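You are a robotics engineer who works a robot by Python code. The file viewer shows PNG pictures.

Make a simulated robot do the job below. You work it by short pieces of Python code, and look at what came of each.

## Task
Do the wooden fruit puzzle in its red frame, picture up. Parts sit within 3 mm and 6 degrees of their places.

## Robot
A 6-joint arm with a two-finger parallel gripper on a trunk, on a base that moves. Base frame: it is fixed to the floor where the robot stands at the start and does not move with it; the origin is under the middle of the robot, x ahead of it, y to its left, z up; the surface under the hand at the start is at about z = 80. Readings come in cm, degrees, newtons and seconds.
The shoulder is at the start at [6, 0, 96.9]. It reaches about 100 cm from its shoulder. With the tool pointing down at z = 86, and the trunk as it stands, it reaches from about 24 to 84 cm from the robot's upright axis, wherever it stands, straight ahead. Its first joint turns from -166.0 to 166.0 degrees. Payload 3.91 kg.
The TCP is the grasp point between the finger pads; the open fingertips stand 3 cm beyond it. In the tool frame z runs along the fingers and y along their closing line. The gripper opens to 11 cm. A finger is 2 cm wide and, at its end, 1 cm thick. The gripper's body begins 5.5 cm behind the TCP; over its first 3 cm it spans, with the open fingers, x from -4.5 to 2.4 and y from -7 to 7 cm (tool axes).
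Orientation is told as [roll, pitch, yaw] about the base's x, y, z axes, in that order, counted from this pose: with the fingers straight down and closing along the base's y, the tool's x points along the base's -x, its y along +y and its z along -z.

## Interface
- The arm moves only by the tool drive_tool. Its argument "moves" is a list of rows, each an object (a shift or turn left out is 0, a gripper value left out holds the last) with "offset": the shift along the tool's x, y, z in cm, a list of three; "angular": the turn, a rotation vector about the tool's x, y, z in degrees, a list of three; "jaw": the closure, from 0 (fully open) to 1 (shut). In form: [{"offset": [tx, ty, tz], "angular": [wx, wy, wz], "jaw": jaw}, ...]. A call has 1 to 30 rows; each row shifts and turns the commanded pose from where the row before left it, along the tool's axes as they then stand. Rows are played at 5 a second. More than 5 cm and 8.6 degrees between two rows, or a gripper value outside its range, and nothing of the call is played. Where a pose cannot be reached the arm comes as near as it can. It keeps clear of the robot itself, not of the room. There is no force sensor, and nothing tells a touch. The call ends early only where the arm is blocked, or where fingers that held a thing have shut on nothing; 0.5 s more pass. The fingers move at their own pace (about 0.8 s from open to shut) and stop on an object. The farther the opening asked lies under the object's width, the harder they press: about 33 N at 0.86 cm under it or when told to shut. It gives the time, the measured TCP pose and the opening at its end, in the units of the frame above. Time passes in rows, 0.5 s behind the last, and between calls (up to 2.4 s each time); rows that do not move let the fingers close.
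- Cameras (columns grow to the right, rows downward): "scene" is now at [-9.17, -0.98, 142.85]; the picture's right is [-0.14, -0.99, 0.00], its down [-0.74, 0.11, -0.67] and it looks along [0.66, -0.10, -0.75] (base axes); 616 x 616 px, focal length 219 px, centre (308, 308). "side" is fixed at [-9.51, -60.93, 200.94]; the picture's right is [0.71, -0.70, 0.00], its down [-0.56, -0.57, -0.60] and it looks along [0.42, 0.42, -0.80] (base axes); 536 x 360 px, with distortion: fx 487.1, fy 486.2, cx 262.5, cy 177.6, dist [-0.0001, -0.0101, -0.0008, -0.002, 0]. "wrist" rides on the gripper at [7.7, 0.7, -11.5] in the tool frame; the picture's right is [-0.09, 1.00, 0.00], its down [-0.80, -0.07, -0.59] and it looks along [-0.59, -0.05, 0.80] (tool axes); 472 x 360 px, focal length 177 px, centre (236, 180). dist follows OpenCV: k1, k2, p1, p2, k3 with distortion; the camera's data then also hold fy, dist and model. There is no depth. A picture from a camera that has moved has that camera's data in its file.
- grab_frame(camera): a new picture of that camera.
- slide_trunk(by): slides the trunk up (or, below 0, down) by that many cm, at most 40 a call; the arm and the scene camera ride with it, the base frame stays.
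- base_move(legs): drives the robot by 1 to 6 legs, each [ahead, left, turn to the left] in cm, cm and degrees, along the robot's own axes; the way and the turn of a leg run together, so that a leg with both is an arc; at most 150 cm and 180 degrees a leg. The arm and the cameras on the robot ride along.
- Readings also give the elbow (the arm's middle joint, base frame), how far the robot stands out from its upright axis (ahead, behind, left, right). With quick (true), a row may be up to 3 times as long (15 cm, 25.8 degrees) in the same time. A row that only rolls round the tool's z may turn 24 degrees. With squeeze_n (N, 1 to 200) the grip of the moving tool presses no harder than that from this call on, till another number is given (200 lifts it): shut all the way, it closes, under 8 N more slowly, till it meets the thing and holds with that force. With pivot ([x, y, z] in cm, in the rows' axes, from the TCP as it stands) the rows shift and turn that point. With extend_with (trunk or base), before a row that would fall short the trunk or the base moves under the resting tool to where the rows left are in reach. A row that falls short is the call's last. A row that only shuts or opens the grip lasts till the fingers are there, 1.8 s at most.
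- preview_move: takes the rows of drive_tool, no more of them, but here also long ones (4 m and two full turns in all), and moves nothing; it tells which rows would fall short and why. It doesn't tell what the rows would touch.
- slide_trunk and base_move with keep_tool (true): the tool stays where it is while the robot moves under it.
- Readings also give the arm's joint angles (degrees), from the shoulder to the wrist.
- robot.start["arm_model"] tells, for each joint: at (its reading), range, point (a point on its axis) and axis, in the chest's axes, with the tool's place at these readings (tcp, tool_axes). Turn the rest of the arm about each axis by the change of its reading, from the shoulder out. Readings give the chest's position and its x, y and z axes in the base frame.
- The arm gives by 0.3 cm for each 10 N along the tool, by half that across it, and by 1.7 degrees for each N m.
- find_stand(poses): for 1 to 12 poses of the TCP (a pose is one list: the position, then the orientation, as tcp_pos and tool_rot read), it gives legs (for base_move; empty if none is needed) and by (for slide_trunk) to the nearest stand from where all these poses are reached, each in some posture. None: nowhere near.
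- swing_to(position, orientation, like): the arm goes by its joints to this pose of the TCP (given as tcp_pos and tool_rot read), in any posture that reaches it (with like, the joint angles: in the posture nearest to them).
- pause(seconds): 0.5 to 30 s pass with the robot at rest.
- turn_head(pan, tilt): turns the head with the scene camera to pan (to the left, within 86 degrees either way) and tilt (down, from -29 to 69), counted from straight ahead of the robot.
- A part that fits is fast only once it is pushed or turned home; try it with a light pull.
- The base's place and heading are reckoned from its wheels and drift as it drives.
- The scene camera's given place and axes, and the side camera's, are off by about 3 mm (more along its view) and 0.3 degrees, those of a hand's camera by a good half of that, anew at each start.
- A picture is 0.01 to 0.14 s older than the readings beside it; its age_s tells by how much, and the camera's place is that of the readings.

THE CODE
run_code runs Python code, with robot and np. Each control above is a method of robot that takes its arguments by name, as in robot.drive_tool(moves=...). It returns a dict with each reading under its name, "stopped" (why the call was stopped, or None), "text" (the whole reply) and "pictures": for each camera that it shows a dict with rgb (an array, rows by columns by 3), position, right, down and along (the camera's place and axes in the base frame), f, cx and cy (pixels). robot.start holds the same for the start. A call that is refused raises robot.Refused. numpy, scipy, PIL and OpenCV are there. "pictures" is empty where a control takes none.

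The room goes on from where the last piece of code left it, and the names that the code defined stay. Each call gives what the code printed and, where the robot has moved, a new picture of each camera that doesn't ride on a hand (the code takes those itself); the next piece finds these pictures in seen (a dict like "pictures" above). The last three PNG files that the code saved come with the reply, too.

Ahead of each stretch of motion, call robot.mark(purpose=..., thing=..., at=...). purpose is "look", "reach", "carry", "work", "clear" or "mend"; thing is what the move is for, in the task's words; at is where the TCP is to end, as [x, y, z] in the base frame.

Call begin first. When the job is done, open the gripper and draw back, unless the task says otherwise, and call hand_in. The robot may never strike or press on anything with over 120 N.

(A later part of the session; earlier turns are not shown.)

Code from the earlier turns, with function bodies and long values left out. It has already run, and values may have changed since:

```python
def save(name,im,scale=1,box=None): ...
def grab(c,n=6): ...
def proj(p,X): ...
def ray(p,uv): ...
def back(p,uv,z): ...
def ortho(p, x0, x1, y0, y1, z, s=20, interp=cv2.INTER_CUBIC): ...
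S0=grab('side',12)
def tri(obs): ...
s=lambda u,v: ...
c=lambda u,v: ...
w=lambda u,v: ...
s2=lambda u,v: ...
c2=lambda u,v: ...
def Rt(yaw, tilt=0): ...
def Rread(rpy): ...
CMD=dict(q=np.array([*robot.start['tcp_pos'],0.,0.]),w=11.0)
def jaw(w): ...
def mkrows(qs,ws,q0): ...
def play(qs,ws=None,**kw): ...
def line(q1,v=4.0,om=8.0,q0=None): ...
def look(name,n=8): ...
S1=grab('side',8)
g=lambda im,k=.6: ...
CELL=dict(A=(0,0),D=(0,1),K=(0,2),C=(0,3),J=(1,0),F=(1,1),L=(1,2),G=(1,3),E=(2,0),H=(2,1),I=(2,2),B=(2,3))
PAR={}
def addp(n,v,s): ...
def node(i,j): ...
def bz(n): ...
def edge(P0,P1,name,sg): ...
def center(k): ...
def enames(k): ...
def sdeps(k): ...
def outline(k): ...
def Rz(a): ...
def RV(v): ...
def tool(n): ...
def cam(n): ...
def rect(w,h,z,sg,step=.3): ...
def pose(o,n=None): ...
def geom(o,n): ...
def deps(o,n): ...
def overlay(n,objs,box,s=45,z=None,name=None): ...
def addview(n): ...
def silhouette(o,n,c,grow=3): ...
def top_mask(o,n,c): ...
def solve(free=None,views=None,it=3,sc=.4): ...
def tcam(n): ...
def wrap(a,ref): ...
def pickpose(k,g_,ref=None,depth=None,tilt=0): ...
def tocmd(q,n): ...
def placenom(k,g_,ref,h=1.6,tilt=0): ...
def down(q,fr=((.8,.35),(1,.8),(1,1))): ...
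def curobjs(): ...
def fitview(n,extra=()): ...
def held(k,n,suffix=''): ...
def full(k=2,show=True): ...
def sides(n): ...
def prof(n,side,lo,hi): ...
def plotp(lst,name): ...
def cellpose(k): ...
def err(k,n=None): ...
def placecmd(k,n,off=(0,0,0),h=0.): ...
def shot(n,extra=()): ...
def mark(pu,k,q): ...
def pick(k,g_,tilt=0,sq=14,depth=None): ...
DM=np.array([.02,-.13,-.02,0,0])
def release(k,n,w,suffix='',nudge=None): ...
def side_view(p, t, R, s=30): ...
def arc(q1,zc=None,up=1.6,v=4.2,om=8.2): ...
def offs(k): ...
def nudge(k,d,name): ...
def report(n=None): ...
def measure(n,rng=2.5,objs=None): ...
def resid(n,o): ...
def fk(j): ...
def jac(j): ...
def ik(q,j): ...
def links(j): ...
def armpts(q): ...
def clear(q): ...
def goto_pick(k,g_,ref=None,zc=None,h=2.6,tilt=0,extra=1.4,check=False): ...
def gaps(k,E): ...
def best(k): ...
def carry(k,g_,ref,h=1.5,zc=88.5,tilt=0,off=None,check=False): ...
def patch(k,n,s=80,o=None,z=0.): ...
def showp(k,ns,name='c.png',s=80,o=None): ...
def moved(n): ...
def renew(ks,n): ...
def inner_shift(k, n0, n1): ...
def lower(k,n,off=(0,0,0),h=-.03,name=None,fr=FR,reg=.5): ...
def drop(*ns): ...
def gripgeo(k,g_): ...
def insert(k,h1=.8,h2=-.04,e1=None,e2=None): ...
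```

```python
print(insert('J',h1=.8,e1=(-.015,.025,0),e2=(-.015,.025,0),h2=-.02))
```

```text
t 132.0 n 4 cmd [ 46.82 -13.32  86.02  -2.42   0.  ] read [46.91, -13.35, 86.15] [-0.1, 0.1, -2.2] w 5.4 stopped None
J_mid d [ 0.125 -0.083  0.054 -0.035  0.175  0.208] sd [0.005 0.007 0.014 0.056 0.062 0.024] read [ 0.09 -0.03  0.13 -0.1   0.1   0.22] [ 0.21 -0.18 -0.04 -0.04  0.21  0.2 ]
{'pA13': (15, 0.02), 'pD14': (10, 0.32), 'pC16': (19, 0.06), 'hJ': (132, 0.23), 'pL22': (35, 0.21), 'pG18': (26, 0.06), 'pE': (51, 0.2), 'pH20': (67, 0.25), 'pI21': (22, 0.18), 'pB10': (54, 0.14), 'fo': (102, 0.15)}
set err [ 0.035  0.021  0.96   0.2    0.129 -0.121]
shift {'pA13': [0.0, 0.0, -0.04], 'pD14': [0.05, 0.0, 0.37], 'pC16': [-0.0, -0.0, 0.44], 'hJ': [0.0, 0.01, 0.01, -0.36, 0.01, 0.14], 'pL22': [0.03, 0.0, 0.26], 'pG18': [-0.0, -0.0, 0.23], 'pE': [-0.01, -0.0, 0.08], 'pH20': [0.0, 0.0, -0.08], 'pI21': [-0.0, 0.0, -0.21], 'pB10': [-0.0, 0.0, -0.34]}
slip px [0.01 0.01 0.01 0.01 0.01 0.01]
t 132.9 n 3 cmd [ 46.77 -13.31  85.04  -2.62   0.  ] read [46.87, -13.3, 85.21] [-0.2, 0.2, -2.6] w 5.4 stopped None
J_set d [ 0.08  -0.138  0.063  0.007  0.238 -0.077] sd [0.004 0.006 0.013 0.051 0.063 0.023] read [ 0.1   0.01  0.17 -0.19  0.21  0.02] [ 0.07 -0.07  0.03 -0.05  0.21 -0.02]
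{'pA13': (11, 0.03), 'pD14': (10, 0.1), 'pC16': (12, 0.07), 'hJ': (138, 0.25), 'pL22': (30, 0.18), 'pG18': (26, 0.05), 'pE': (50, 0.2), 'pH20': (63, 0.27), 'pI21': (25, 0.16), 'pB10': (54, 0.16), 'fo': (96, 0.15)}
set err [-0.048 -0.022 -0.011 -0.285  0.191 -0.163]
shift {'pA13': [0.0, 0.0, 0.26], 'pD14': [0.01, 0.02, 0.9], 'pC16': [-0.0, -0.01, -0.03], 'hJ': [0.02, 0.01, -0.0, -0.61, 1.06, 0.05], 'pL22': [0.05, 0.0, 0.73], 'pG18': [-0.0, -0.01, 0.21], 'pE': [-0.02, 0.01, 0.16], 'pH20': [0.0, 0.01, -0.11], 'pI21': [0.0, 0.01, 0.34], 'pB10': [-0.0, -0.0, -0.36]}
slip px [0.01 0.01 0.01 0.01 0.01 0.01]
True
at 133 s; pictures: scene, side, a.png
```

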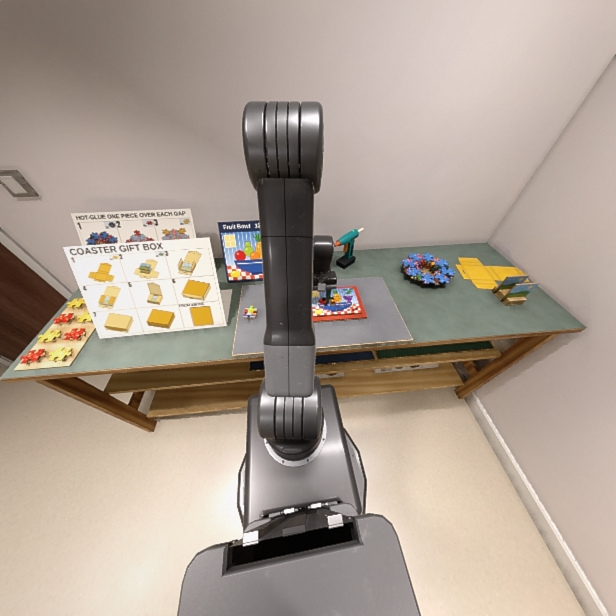

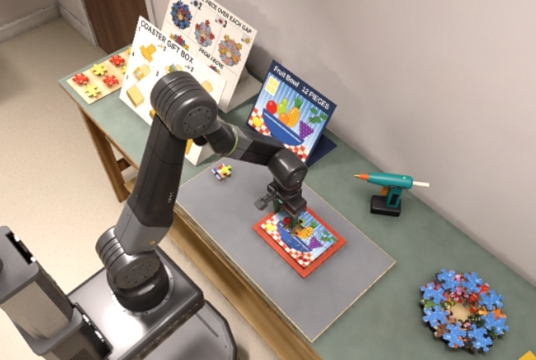

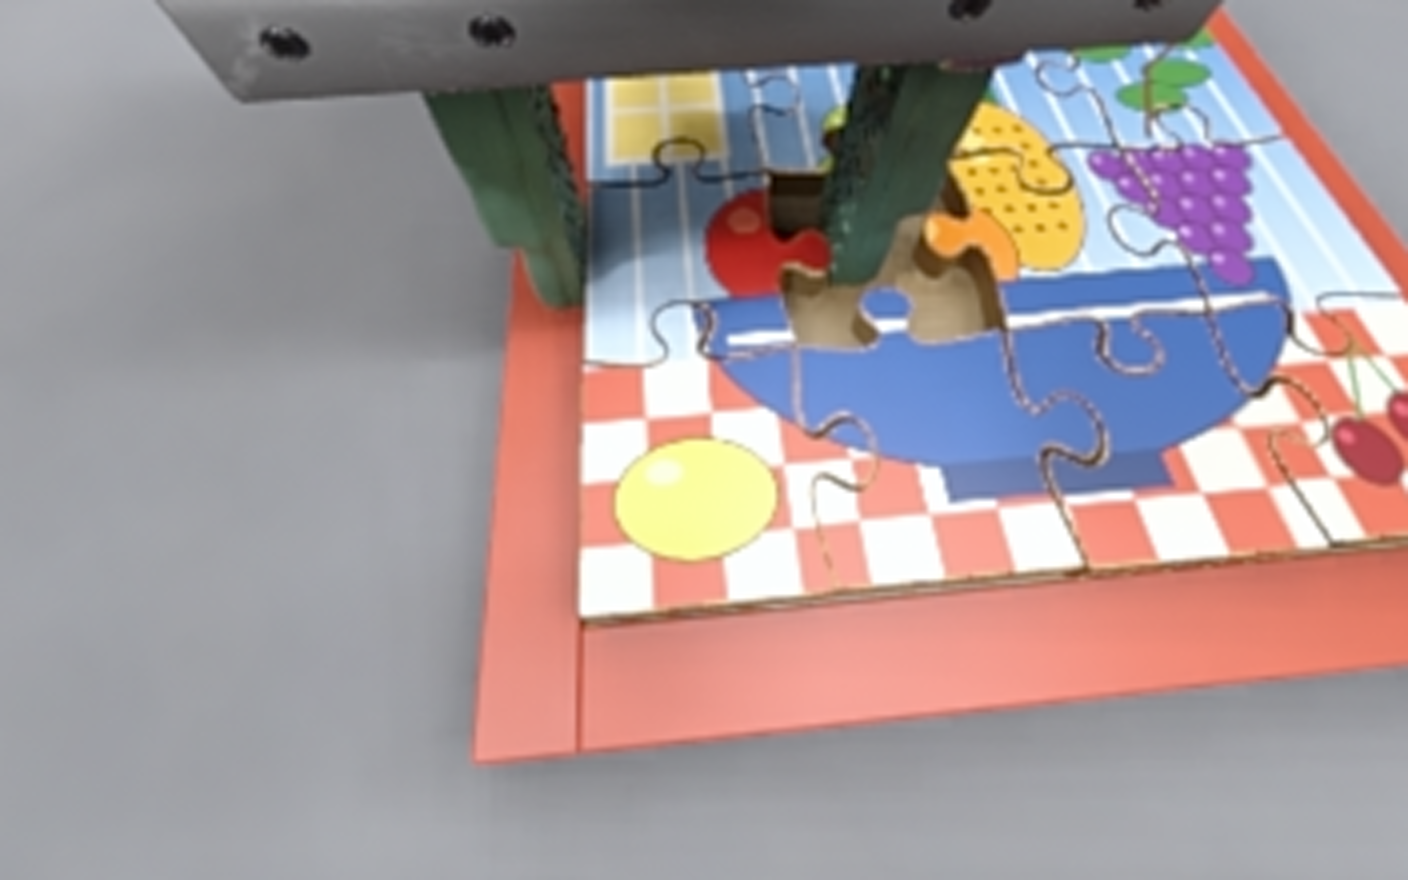

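```python
release('J','J_set',6.0,nudge=(.01,.035,0,0)); drop('J_mid','J_set'); renew('EA','J_rel'); report(); e=best('F')
goto_pick('F',0,zc=88.8,check=True)
```

```text
t 134.2 n 2 cmd [ 46.79 -13.27  85.04  -2.62   0.  ] read [46.82, -13.37, 85.06] [-0.1, 0.2, -2.6] w 6.03 stopped None
J_rel d [ 0.065 -0.116  0.021 -0.002  0.356 -0.119] sd [0.004 0.006 0.012 0.05  0.062 0.023] read [ 0.03 -0.1   0.02 -0.09  0.2   0.02] [ 0.24 -0.15  0.03 -0.01  0.21 -0.19]
pJ [ 46.587 -12.809  -2.994] [0.027 0.012 0.487]
{'pA13': (14, 0.24), 'pD14': (21, 0.19), 'pC16': (12, 0.06), 'pJ': (46, 0.15), 'pL22': (22, 0.13), 'pG18': (26, 0.05), 'pE': (49, 0.2), 'pH20': (59, 0.24), 'pI21': (24, 0.16), 'pB10': (54, 0.13), 'fo': (94, 0.15)}
placed J [-0.053  0.042  0.    -0.057  0.     0.   ]
J_rel d [ 0.054 -0.105  0.028 -0.016  0.279 -0.059] sd [0.005 0.006 0.012 0.046 0.064 0.026] read [ 0.03 -0.1   0.02 -0.09  0.2   0.02] [ 0.24 -0.15  0.03 -0.01  0.21 -0.19]
pE23 [ 42.231 -12.594  -2.546] [0.006 0.008 0.209]
pA24 [ 50.995 -13.004  -2.448] [0.15  0.025 1.081]
{'pA24': (14, 0.02), 'pD14': (20, 0.17), 'pC16': (13, 0.07), 'pJ': (50, 0.16), 'pL22': (22, 0.12), 'pG18': (25, 0.05), 'pE23': (50, 0.13), 'pH20': (59, 0.25), 'pI21': (24, 0.15), 'pB10': (54, 0.14), 'fo': (94, 0.14)}
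A [-0.036  0.073  0.489]; D [0.012 0.108 0.035]; K [0.028 0.077 0.265]; C [ 0.038  0.042 -0.14 ]; J [-0.053  0.042 -0.057]; L [-0.108  0.041 -0.094]; G [-0.032  0.03   0.114]; E [-0.02   0.033  0.392]; H [0.008 0.122 0.044]; I [-0.046  0.084 -0.278]; B [ 0.001  0.074 -0.097]; 
best F [-0.026  0.071 -0.264] min gaps b,r,t,l [0.059, 0.039, 0.052, 0.065]
[7.8 2.9 7.9]
t 136.5 n 9 cmd [45.5  12.3  87.14 -8.94  0.  ] read [45.54, 12.43, 87.29] [0.0, 0.1, -8.9] w 6.03 stopped None
F_pre d [ 0.136  0.024  0.066 -0.033  0.132  0.092] sd [0.015 0.008 0.026 0.059 0.063 0.039] read [0.04 0.13 0.15 0.02 0.1  0.04] [0.16 0.06 0.11 0.02 0.19 0.14]
{'pA24': (39, 0.22), 'pD14': (25, 0.21), 'pK15': (17, 0.17), 'pJ': (41, 0.09), 'lF': (192, 0.26), 'pE23': (21, 0.15), 'bF': (30, 0.17), 'fo': (66, 0.12)}
at 136 s; pictures: scene, side, a.png
```

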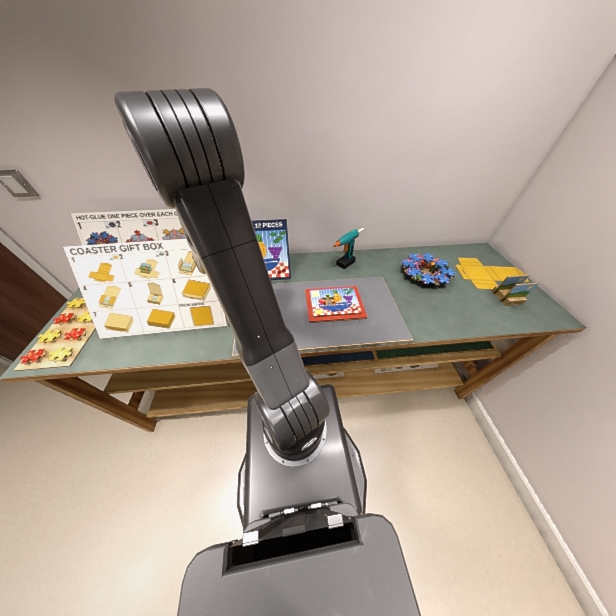

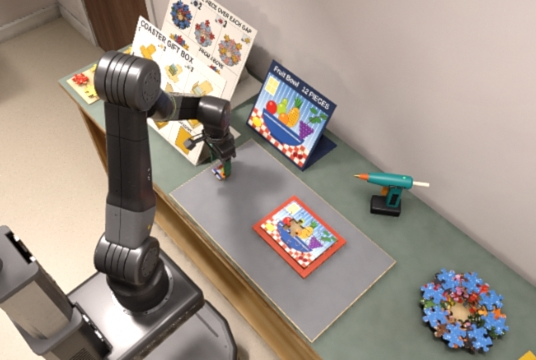

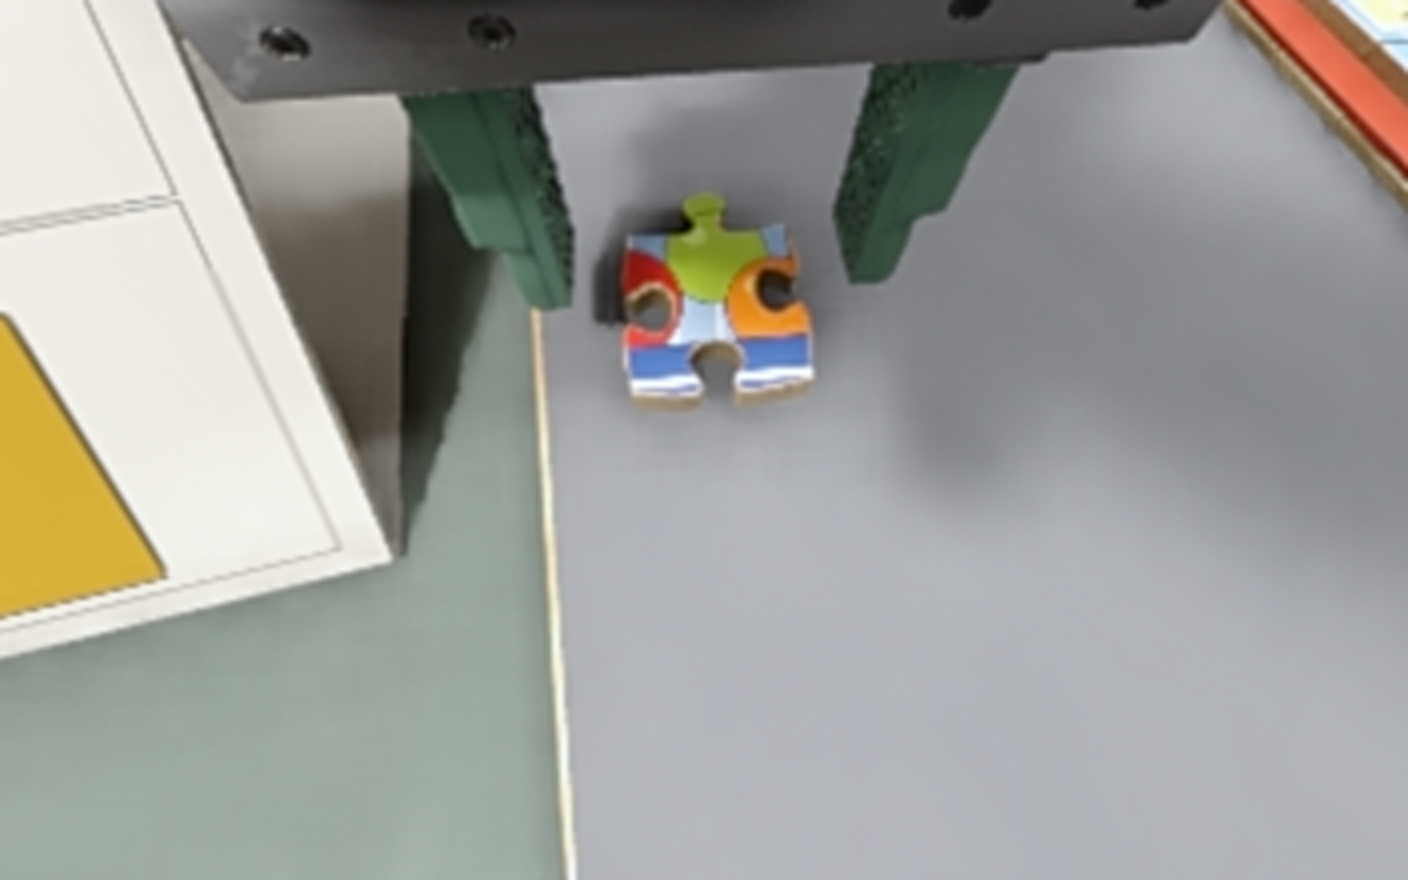

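```python
if pick('F',0,depth=.45):
    carry('F',0,0,zc=88.5,check=True)
    renew('L','F_hov'); sd=full(1,False); report('F_hov'); e=best('F'); _=moved('F_hov'); showp('F',['F_grip','F_hov'],s=90); inner_shift('F','F_grip','F_hov')
```

```text
t 138.8 n 4 cmd [45.41 12.15 84.62 -9.03  0.  ] read [45.46, 12.19, 84.8] [0.0, -0.1, -9.1] w 4.6 stopped None
expected width 4.593706188342244
F_grip d [ 0.009 -0.053  0.073 -0.046  0.015 -0.166] sd [0.044 0.043 0.033 0.072 0.079 0.077] read [ 0.05  0.04  0.18 -0.02 -0.1  -0.07] [ 0.05 -0.03  0.08 -0.02 -0.01 -0.24]
hF [ 0.032  0.019 -2.55   0.067 -0.346 -0.11 ] [0.019 0.008 0.034 0.359 0.333 0.241]
{'pA24': (39, 0.18), 'pD14': (21, 0.13), 'pK15': (18, 0.19), 'pJ': (24, 0.13), 'hF': (147, 0.23), 'fo': (53, 0.12)}
best F [-0.026  0.071 -0.264] min gaps b,r,t,l [0.059, 0.039, 0.052, 0.065]
[7.5 3.  7.7]
t 141.1 n 9 cmd [ 46.31 -17.07  86.78  -3.09   0.  ] read [46.23, -17.34, 86.85] [-0.1, 0.4, -3.1] w 4.58 stopped None
F_hov d [ 0.076 -0.244  0.01   0.029  0.351 -0.039] sd [0.006 0.014 0.01  0.086 0.071 0.022] read [-0.08 -0.27  0.07 -0.08  0.4  -0.01] [-0.02 -0.29 -0.07  0.06  0.34 -0.12]
{'pC16': (20, 0.05), 'pJ': (24, 0.2), 'hF': (150, 0.26), 'pG18': (26, 0.05), 'pE23': (52, 0.14), 'pH20': (33, 0.09), 'pI21': (23, 0.16), 'pB10': (53, 0.14), 'fo': (117, 0.13)}
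hover err [-0.009 -0.05   1.49  -0.304  0.002 -0.077]
F_hov d [ 0.076 -0.244  0.01   0.029  0.351 -0.039] sd [0.006 0.014 0.01  0.086 0.071 0.022] read [-0.08 -0.27  0.07 -0.08  0.4  -0.01] [-0.02 -0.29 -0.07  0.06  0.34 -0.12]
pL25 [ 46.082 -21.586  -3.031] None
{'pC16': (20, 0.05), 'pJ': (24, 0.2), 'hF': (150, 0.26), 'pG18': (26, 0.05), 'pE23': (52, 0.14), 'pH20': (33, 0.09), 'pI21': (23, 0.16), 'pB10': (53, 0.14), 'fo': (117, 0.13)}
A [0.017 0.047 0.007]; D [0.014 0.108 0.027]; K [0.031 0.076 0.222]; C [ 0.04   0.039 -0.135]; J [-0.07   0.049  0.037]; 
HELD F [-0.018 -0.051  1.504 -0.197 -0.015 -0.052] [ 0.026  0.019 -2.54   0.037 -0.339 -0.008]
L [-0.108  0.04  -0.092]; G [-0.032  0.028  0.138]; E [-0.023  0.026  0.361]; H [0.007 0.12  0.047]; I [-0.051  0.077 -0.224]; B [-0.001  0.073 -0.138]; 
best F [-0.029  0.073 -0.198] min gaps b,r,t,l [0.059, 0.039, 0.054, 0.061]
shift {'pA24': [0.0, 0.0, 0.0], 'pC16': [-0.0, -0.0, -0.24], 'pJ': [0.0, 0.01, 0.28], 'hF': [0.0, -0.0, 0.01, -0.11, -0.02, 0.1], 'pG18': [0.0, 0.0, 0.06], 'pE23': [-0.0, -0.0, -0.03], 'pH20': [0.0, -0.03, -0.02], 'pI21': [-0.01, -0.0, -0.25], 'pB10': [-0.0, 0.0, -0.08]}
slip px [ 0.02  0.02 -0.04 -0.02  0.03  0.  ]
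at 141 s; pictures: scene, side, b.png, a.png, c.png
```

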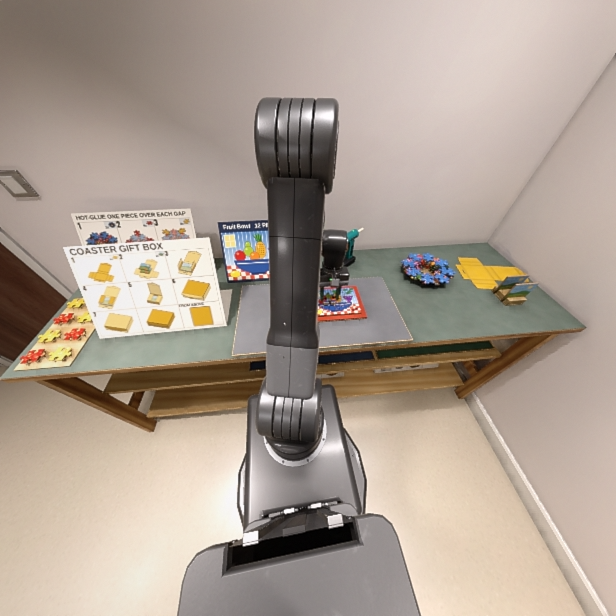

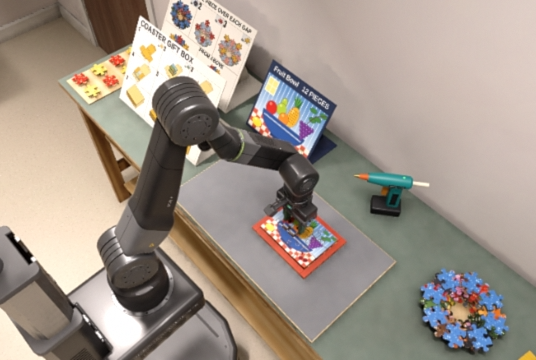

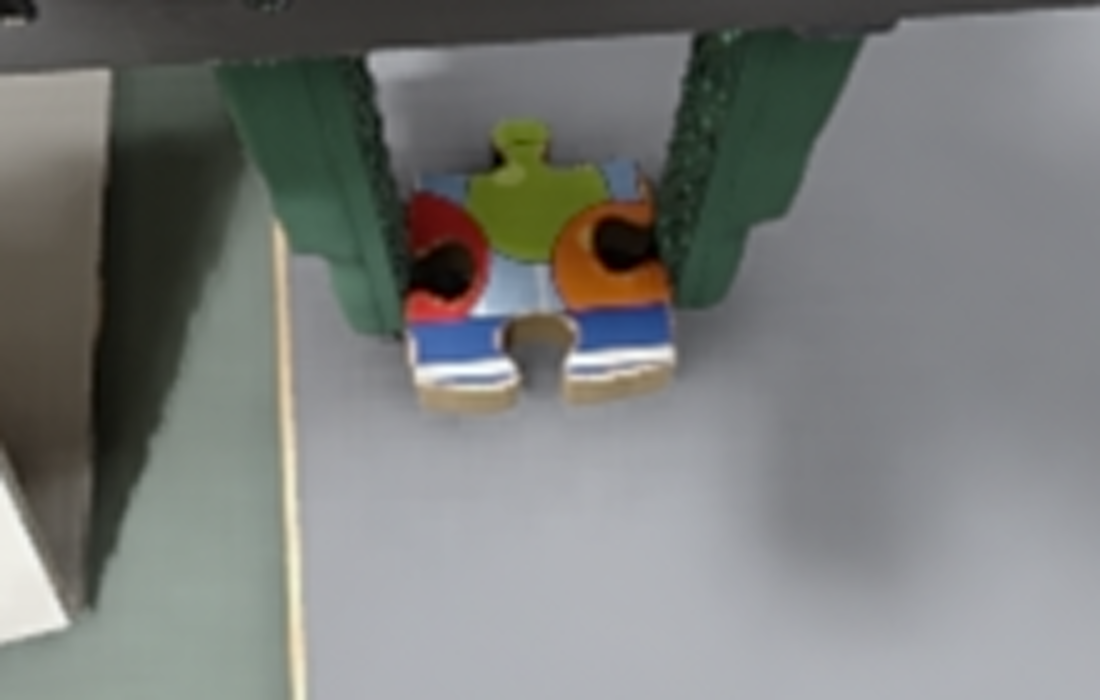

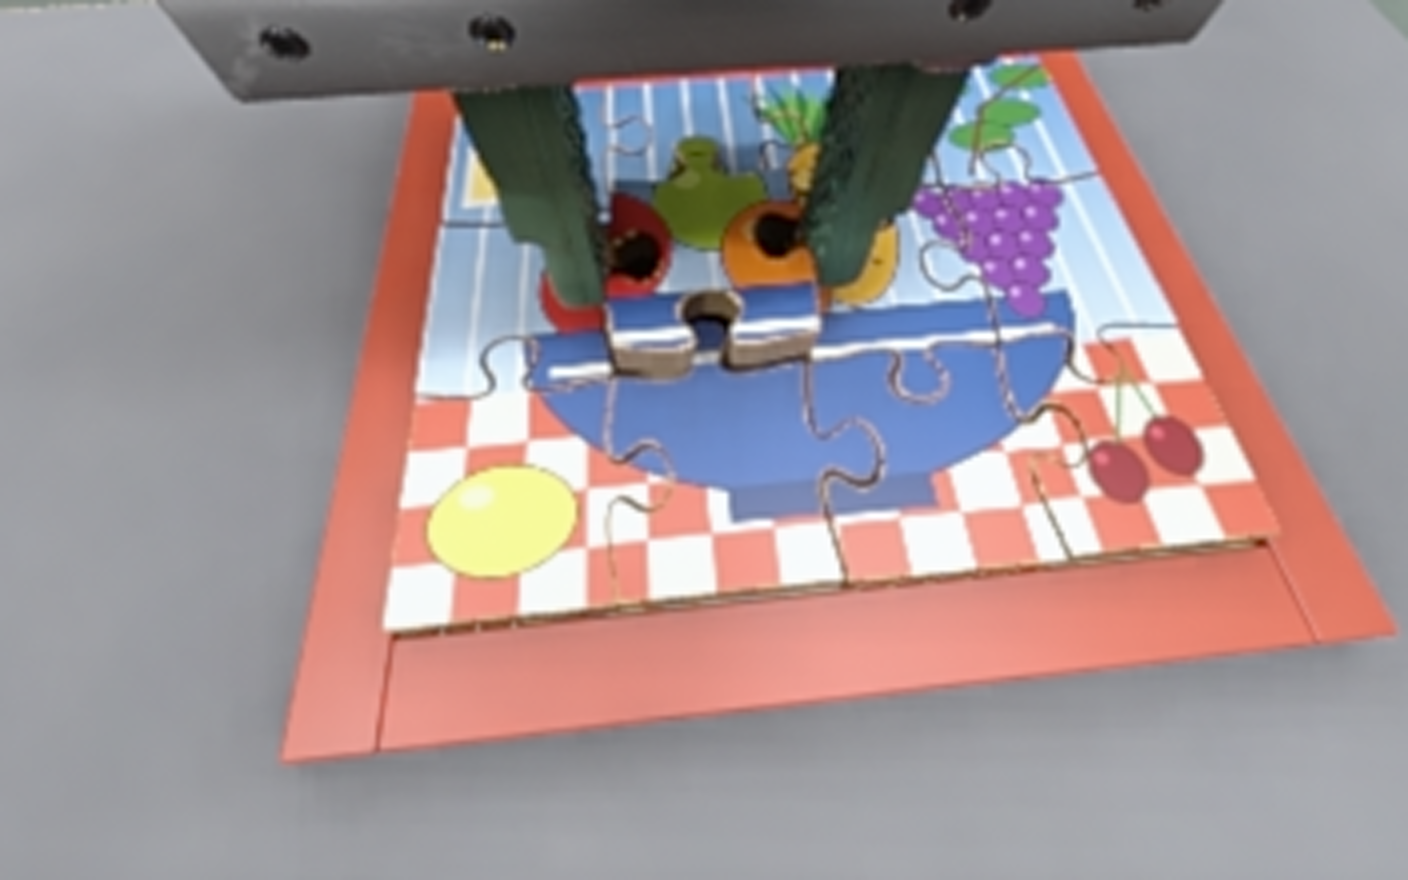

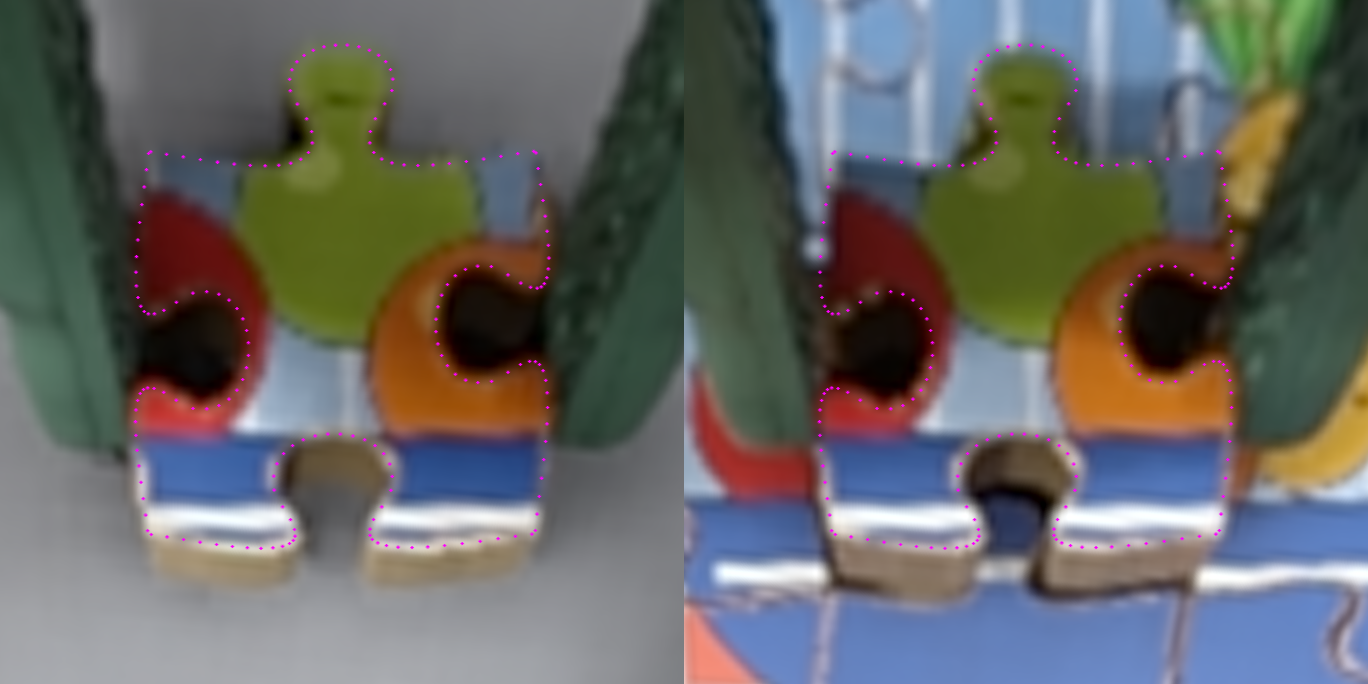

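```python
lower('F','F_hov',(-.025,.072,-.15),h=.52,name='F_mid',fr=((1,.03),(1,.15),(1,.35),(1,.6),(1,.85),(1,1))); _=moved('F_mid'); inner_shift('F','F_hov','F_mid')
```

```text
t 142.7 n 6 cmd [ 46.28 -17.04  85.8   -3.06   0.  ] read [46.41, -17.11, 85.79] [-0.1, 0.4, -3.1] w 4.58 stopped None
F_mid d [ 0.08  -0.131 -0.025 -0.013  0.364 -0.087] sd [0.005 0.013 0.01  0.085 0.069 0.022] read [ 0.13 -0.07 -0.01 -0.08  0.4  -0.04] [ 0.13 -0.09 -0.   -0.03  0.29 -0.07]
{'pC16': (14, 0.03), 'pJ': (24, 0.11), 'hF': (147, 0.22), 'pG18': (26, 0.03), 'pE23': (53, 0.13), 'pH20': (24, 0.38), 'pI21': (25, 0.17), 'pB10': (54, 0.13), 'fo': (113, 0.14)}
set err [-0.046  0.084  0.482 -0.215  0.023 -0.005]
shift {'pC16': [0.0, 0.0, -0.07], 'pJ': [0.0, 0.01, 0.12], 'hF': [-0.0, 0.01, 0.01, -0.02, -0.49, 0.26], 'pG18': [0.0, 0.0, 0.11], 'pE23': [0.0, -0.0, -0.24], 'pH20': [-0.02, 0.0, -0.18], 'pI21': [-0.0, -0.02, -0.18], 'pB10': [-0.0, 0.0, -0.17]}
slip px [ 0.01  0.01 -0.01  0.03  0.    0.02]
at 143 s; pictures: scene, side, a.png
```

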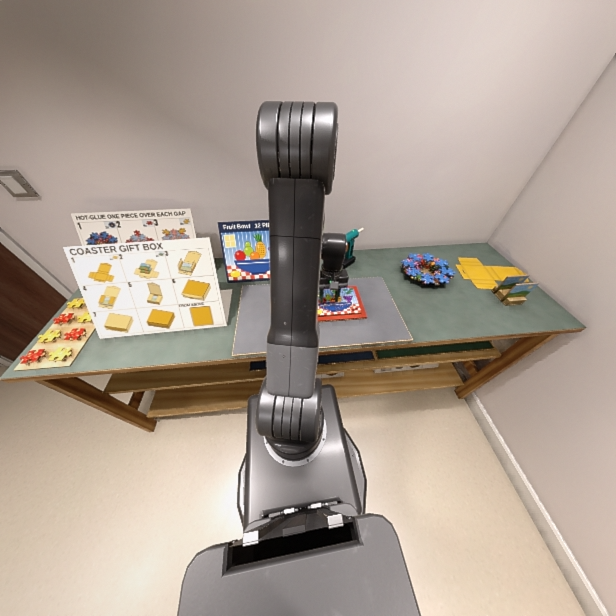

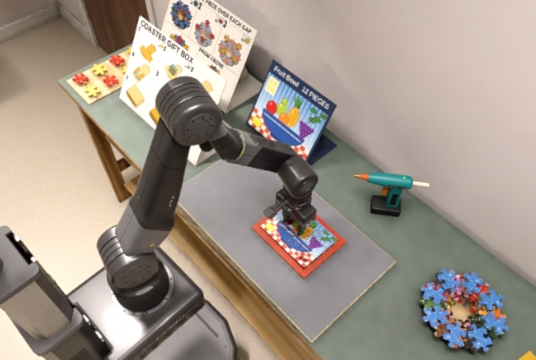

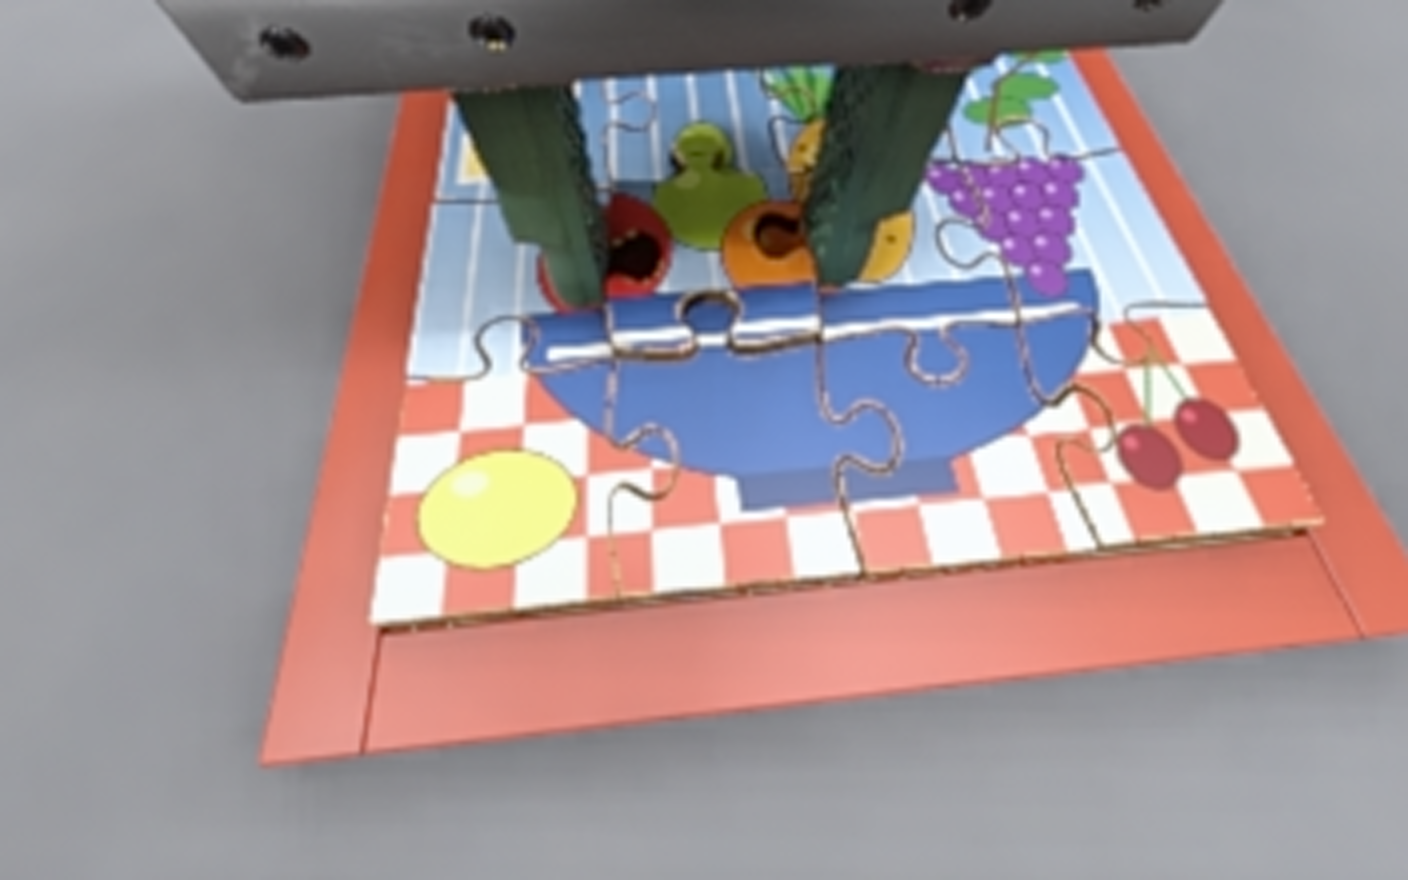

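```python
release('F','F_mid',5.6); drop('F_mid')
_=overlay('F_rel',[],(37,56,-31,-8),55,z=PAR['zp'][0],name='b.png')
showp('F',['F_rel'],s=110)
```

```text
t 143.4 n 1 cmd [ 46.28 -17.04  85.8   -3.06   0.  ] read [46.4, -17.2, 85.92] [0.0, 0.0, -3.0] w 5.56 stopped None
F_rel d [ 0.047 -0.087  0.015  0.074  0.111 -0.067] sd [0.005 0.013 0.011 0.088 0.071 0.022] read [ 0.12 -0.16  0.12  0.    0.    0.06] [ 0.07 -0.04 -0.11  0.05  0.15 -0.16]
pF [ 46.372 -17.156  -3.155] None
{'pC16': (14, 0.05), 'pJ': (25, 0.16), 'pG18': (26, 0.05), 'pE23': (53, 0.17), 'pH20': (23, 0.44), 'pI21': (23, 0.16), 'pB10': (54, 0.12), 'fo': (111, 0.13)}
placed F [-0.045  0.084  0.    -0.215  0.     0.   ]
at 143 s; pictures: scene, side, a.png, b.png, c.png
```

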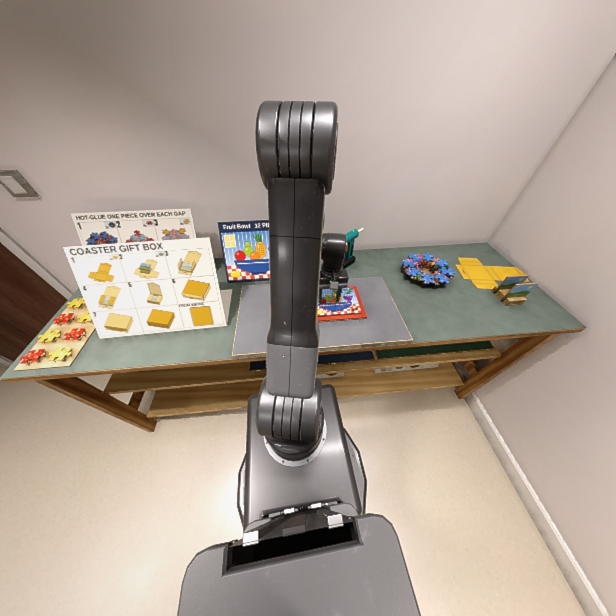

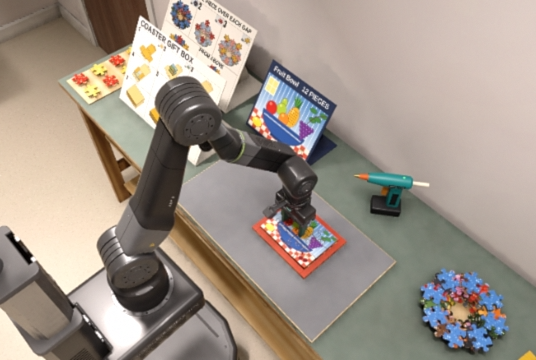

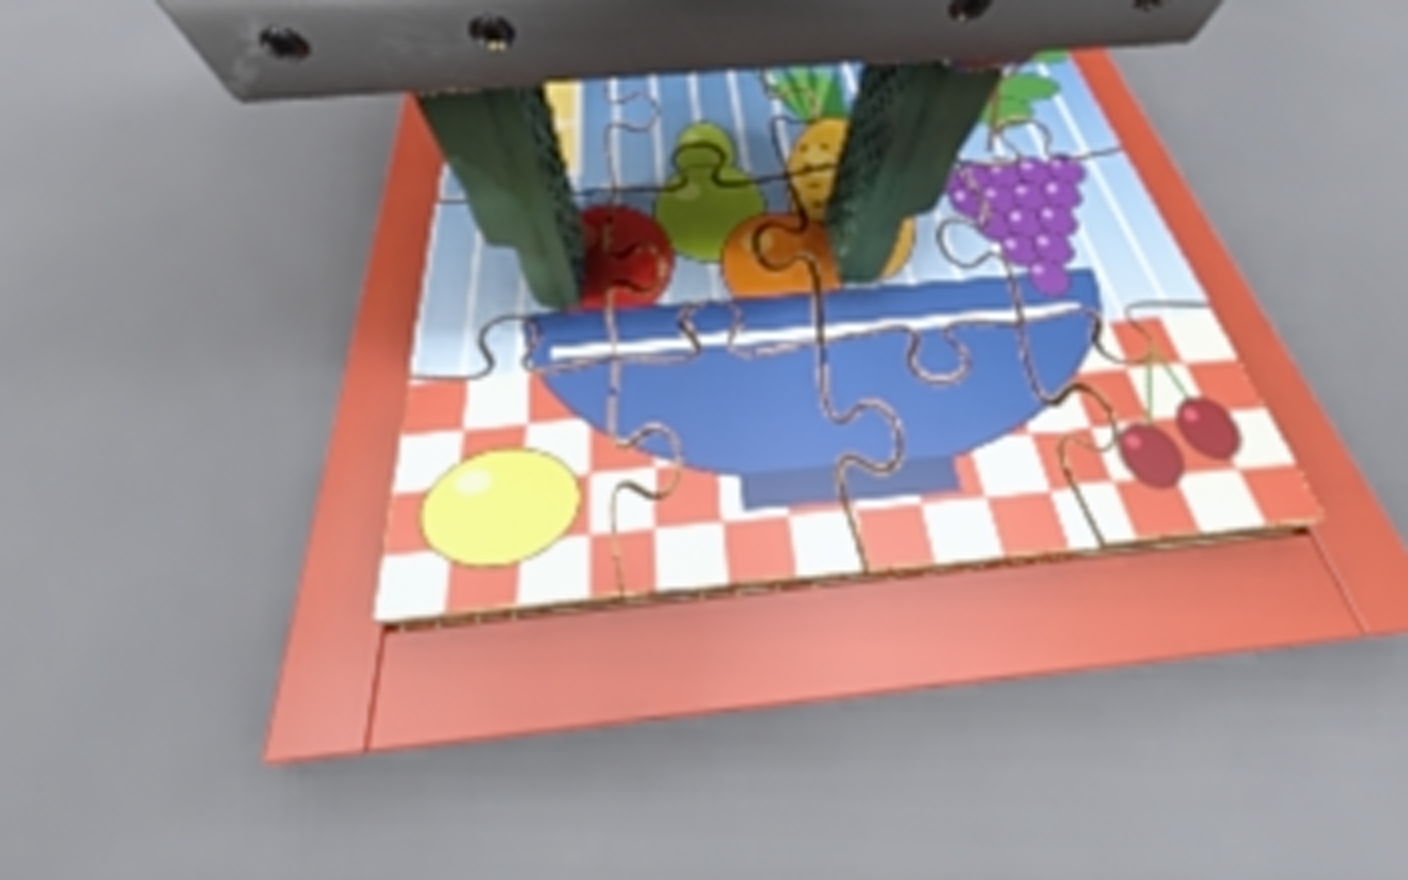

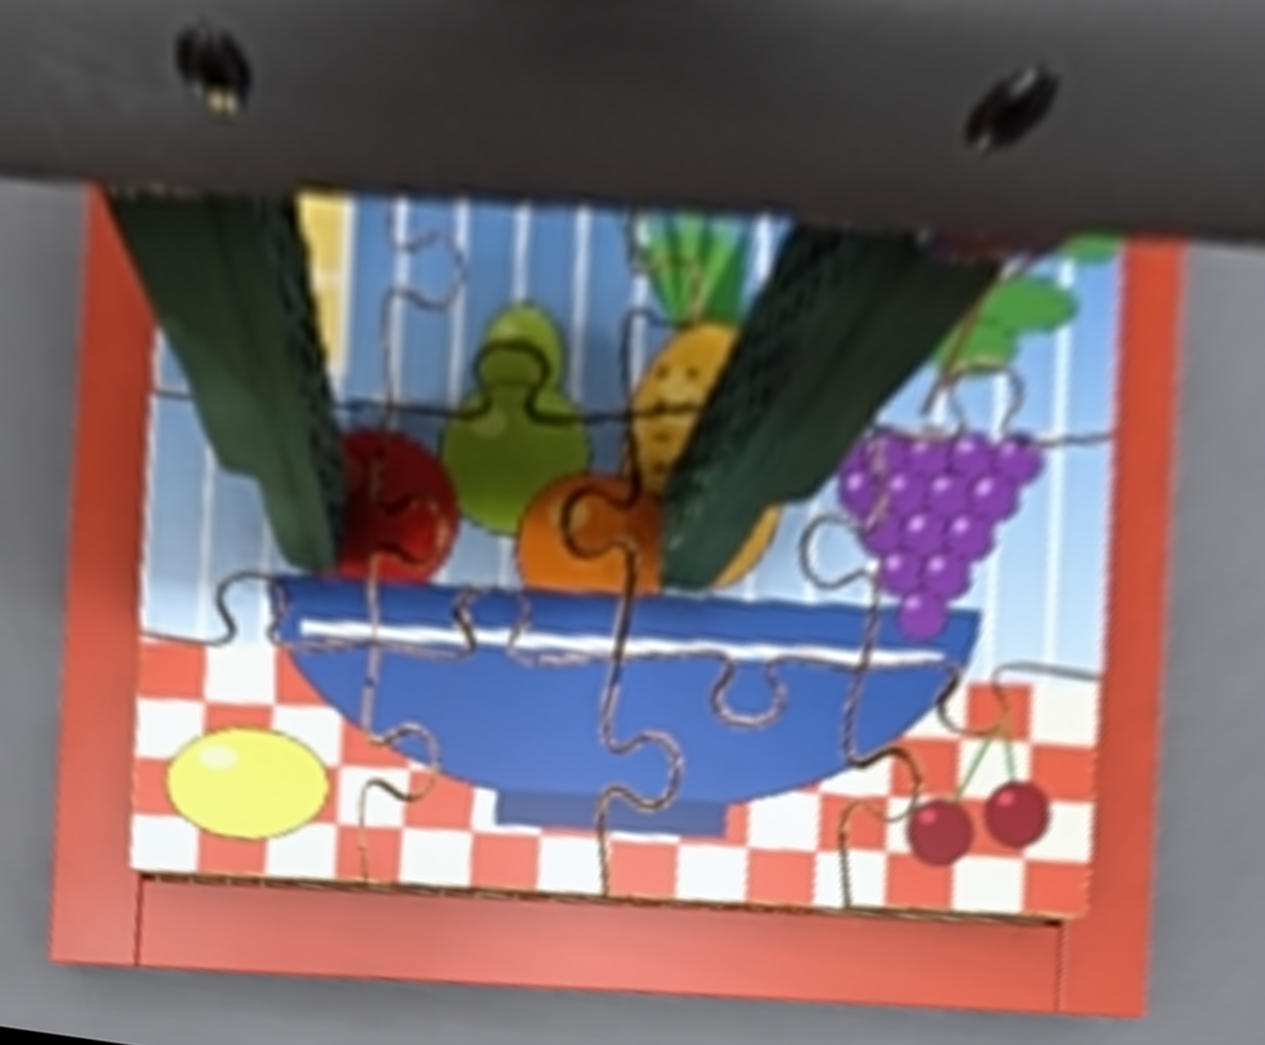

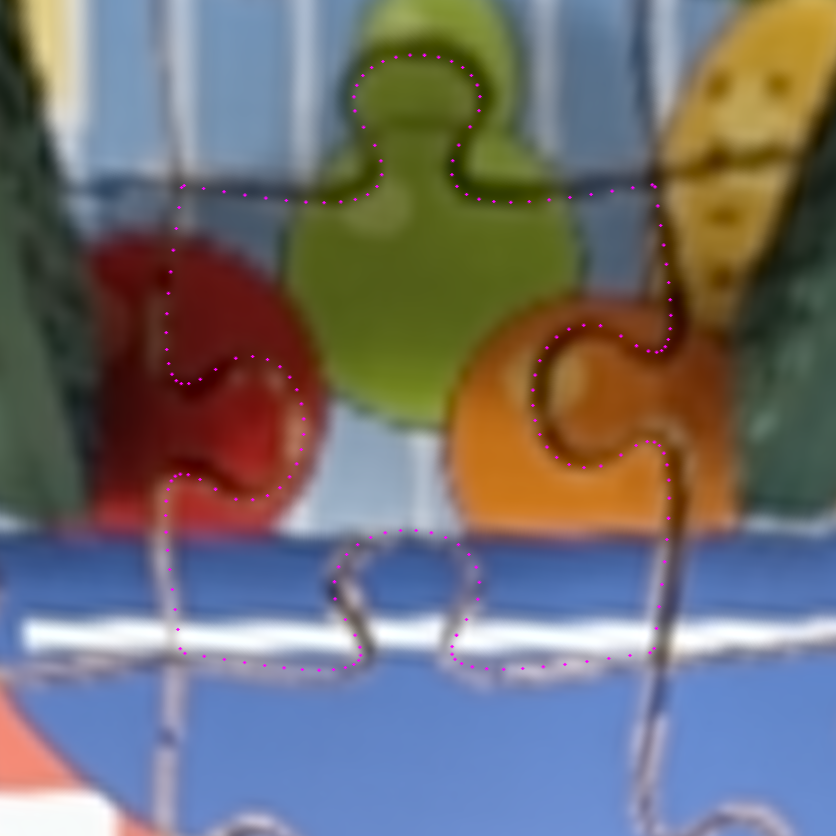

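```python
q=np.array([46.3,-17.0,100.,CMD['q'][3],0])
robot.mark(purpose='clear',thing='wooden fruit puzzle',at=q[:3].tolist())
qs=line(q); r=play(qs,[None]+[11.]*(len(qs)-1))
_=shot('end')
for k in CELL: addp('p'+k+'nom',cellpose(k),[.2,.2,3])
_=overlay('end',[],(37,56,-31,-8),55,z=PAR['zp'][0],name='a.png')
_=overlay('end',['p'+k+'nom' for k in CELL],(37,56,-31,-8),55,z=PAR['zp'][0],name='b.png')
Se=grab('side',8); save('c.png',np.vstack([np.hstack([S0['rgb'],Se['rgb']]),np.hstack([np.abs(S0['rgb']-Se['rgb'])*3,np.abs(S1['rgb']-Se['rgb'])*3])]),1.3)
report()
```

```text
t 144.9 n 5 cmd [ 46.3  -17.   100.    -3.06   0.  ] read [46.52, -17.11, 100.17] [0.1, 0.1, -3.0] w 11.0 stopped None
end d [ 0.162 -0.078  0.09   0.164  0.137 -0.092] sd [0.027 0.031 0.016 0.087 0.083 0.038] read [ 0.22 -0.11  0.17  0.11  0.09  0.06] [ 0.18 -0.05  0.13  0.11  0.14 -0.2 ]
{'pA24': (51, 0.11), 'pD14': (22, 0.09), 'pK15': (23, 0.1), 'pC16': (52, 0.09), 'pJ': (22, 0.13), 'pG18': (22, 0.06), 'pE23': (49, 0.15), 'pH20': (23, 0.21), 'pI21': (23, 0.14), 'pB10': (52, 0.16), 'fo': (168, 0.15)}
A [0.017 0.047 0.007]; D [0.014 0.108 0.027]; K [0.031 0.076 0.222]; C [ 0.04   0.039 -0.135]; J [-0.07   0.049  0.037]; F [-0.045  0.084 -0.215]; L [-0.108  0.04  -0.092]; G [-0.032  0.028  0.138]; E [-0.023  0.026  0.361]; H [0.007 0.12  0.047]; I [-0.051  0.077 -0.224]; B [-0.001  0.073 -0.138];
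at 145 s; pictures: scene, side, a.png, b.png, c.png
```

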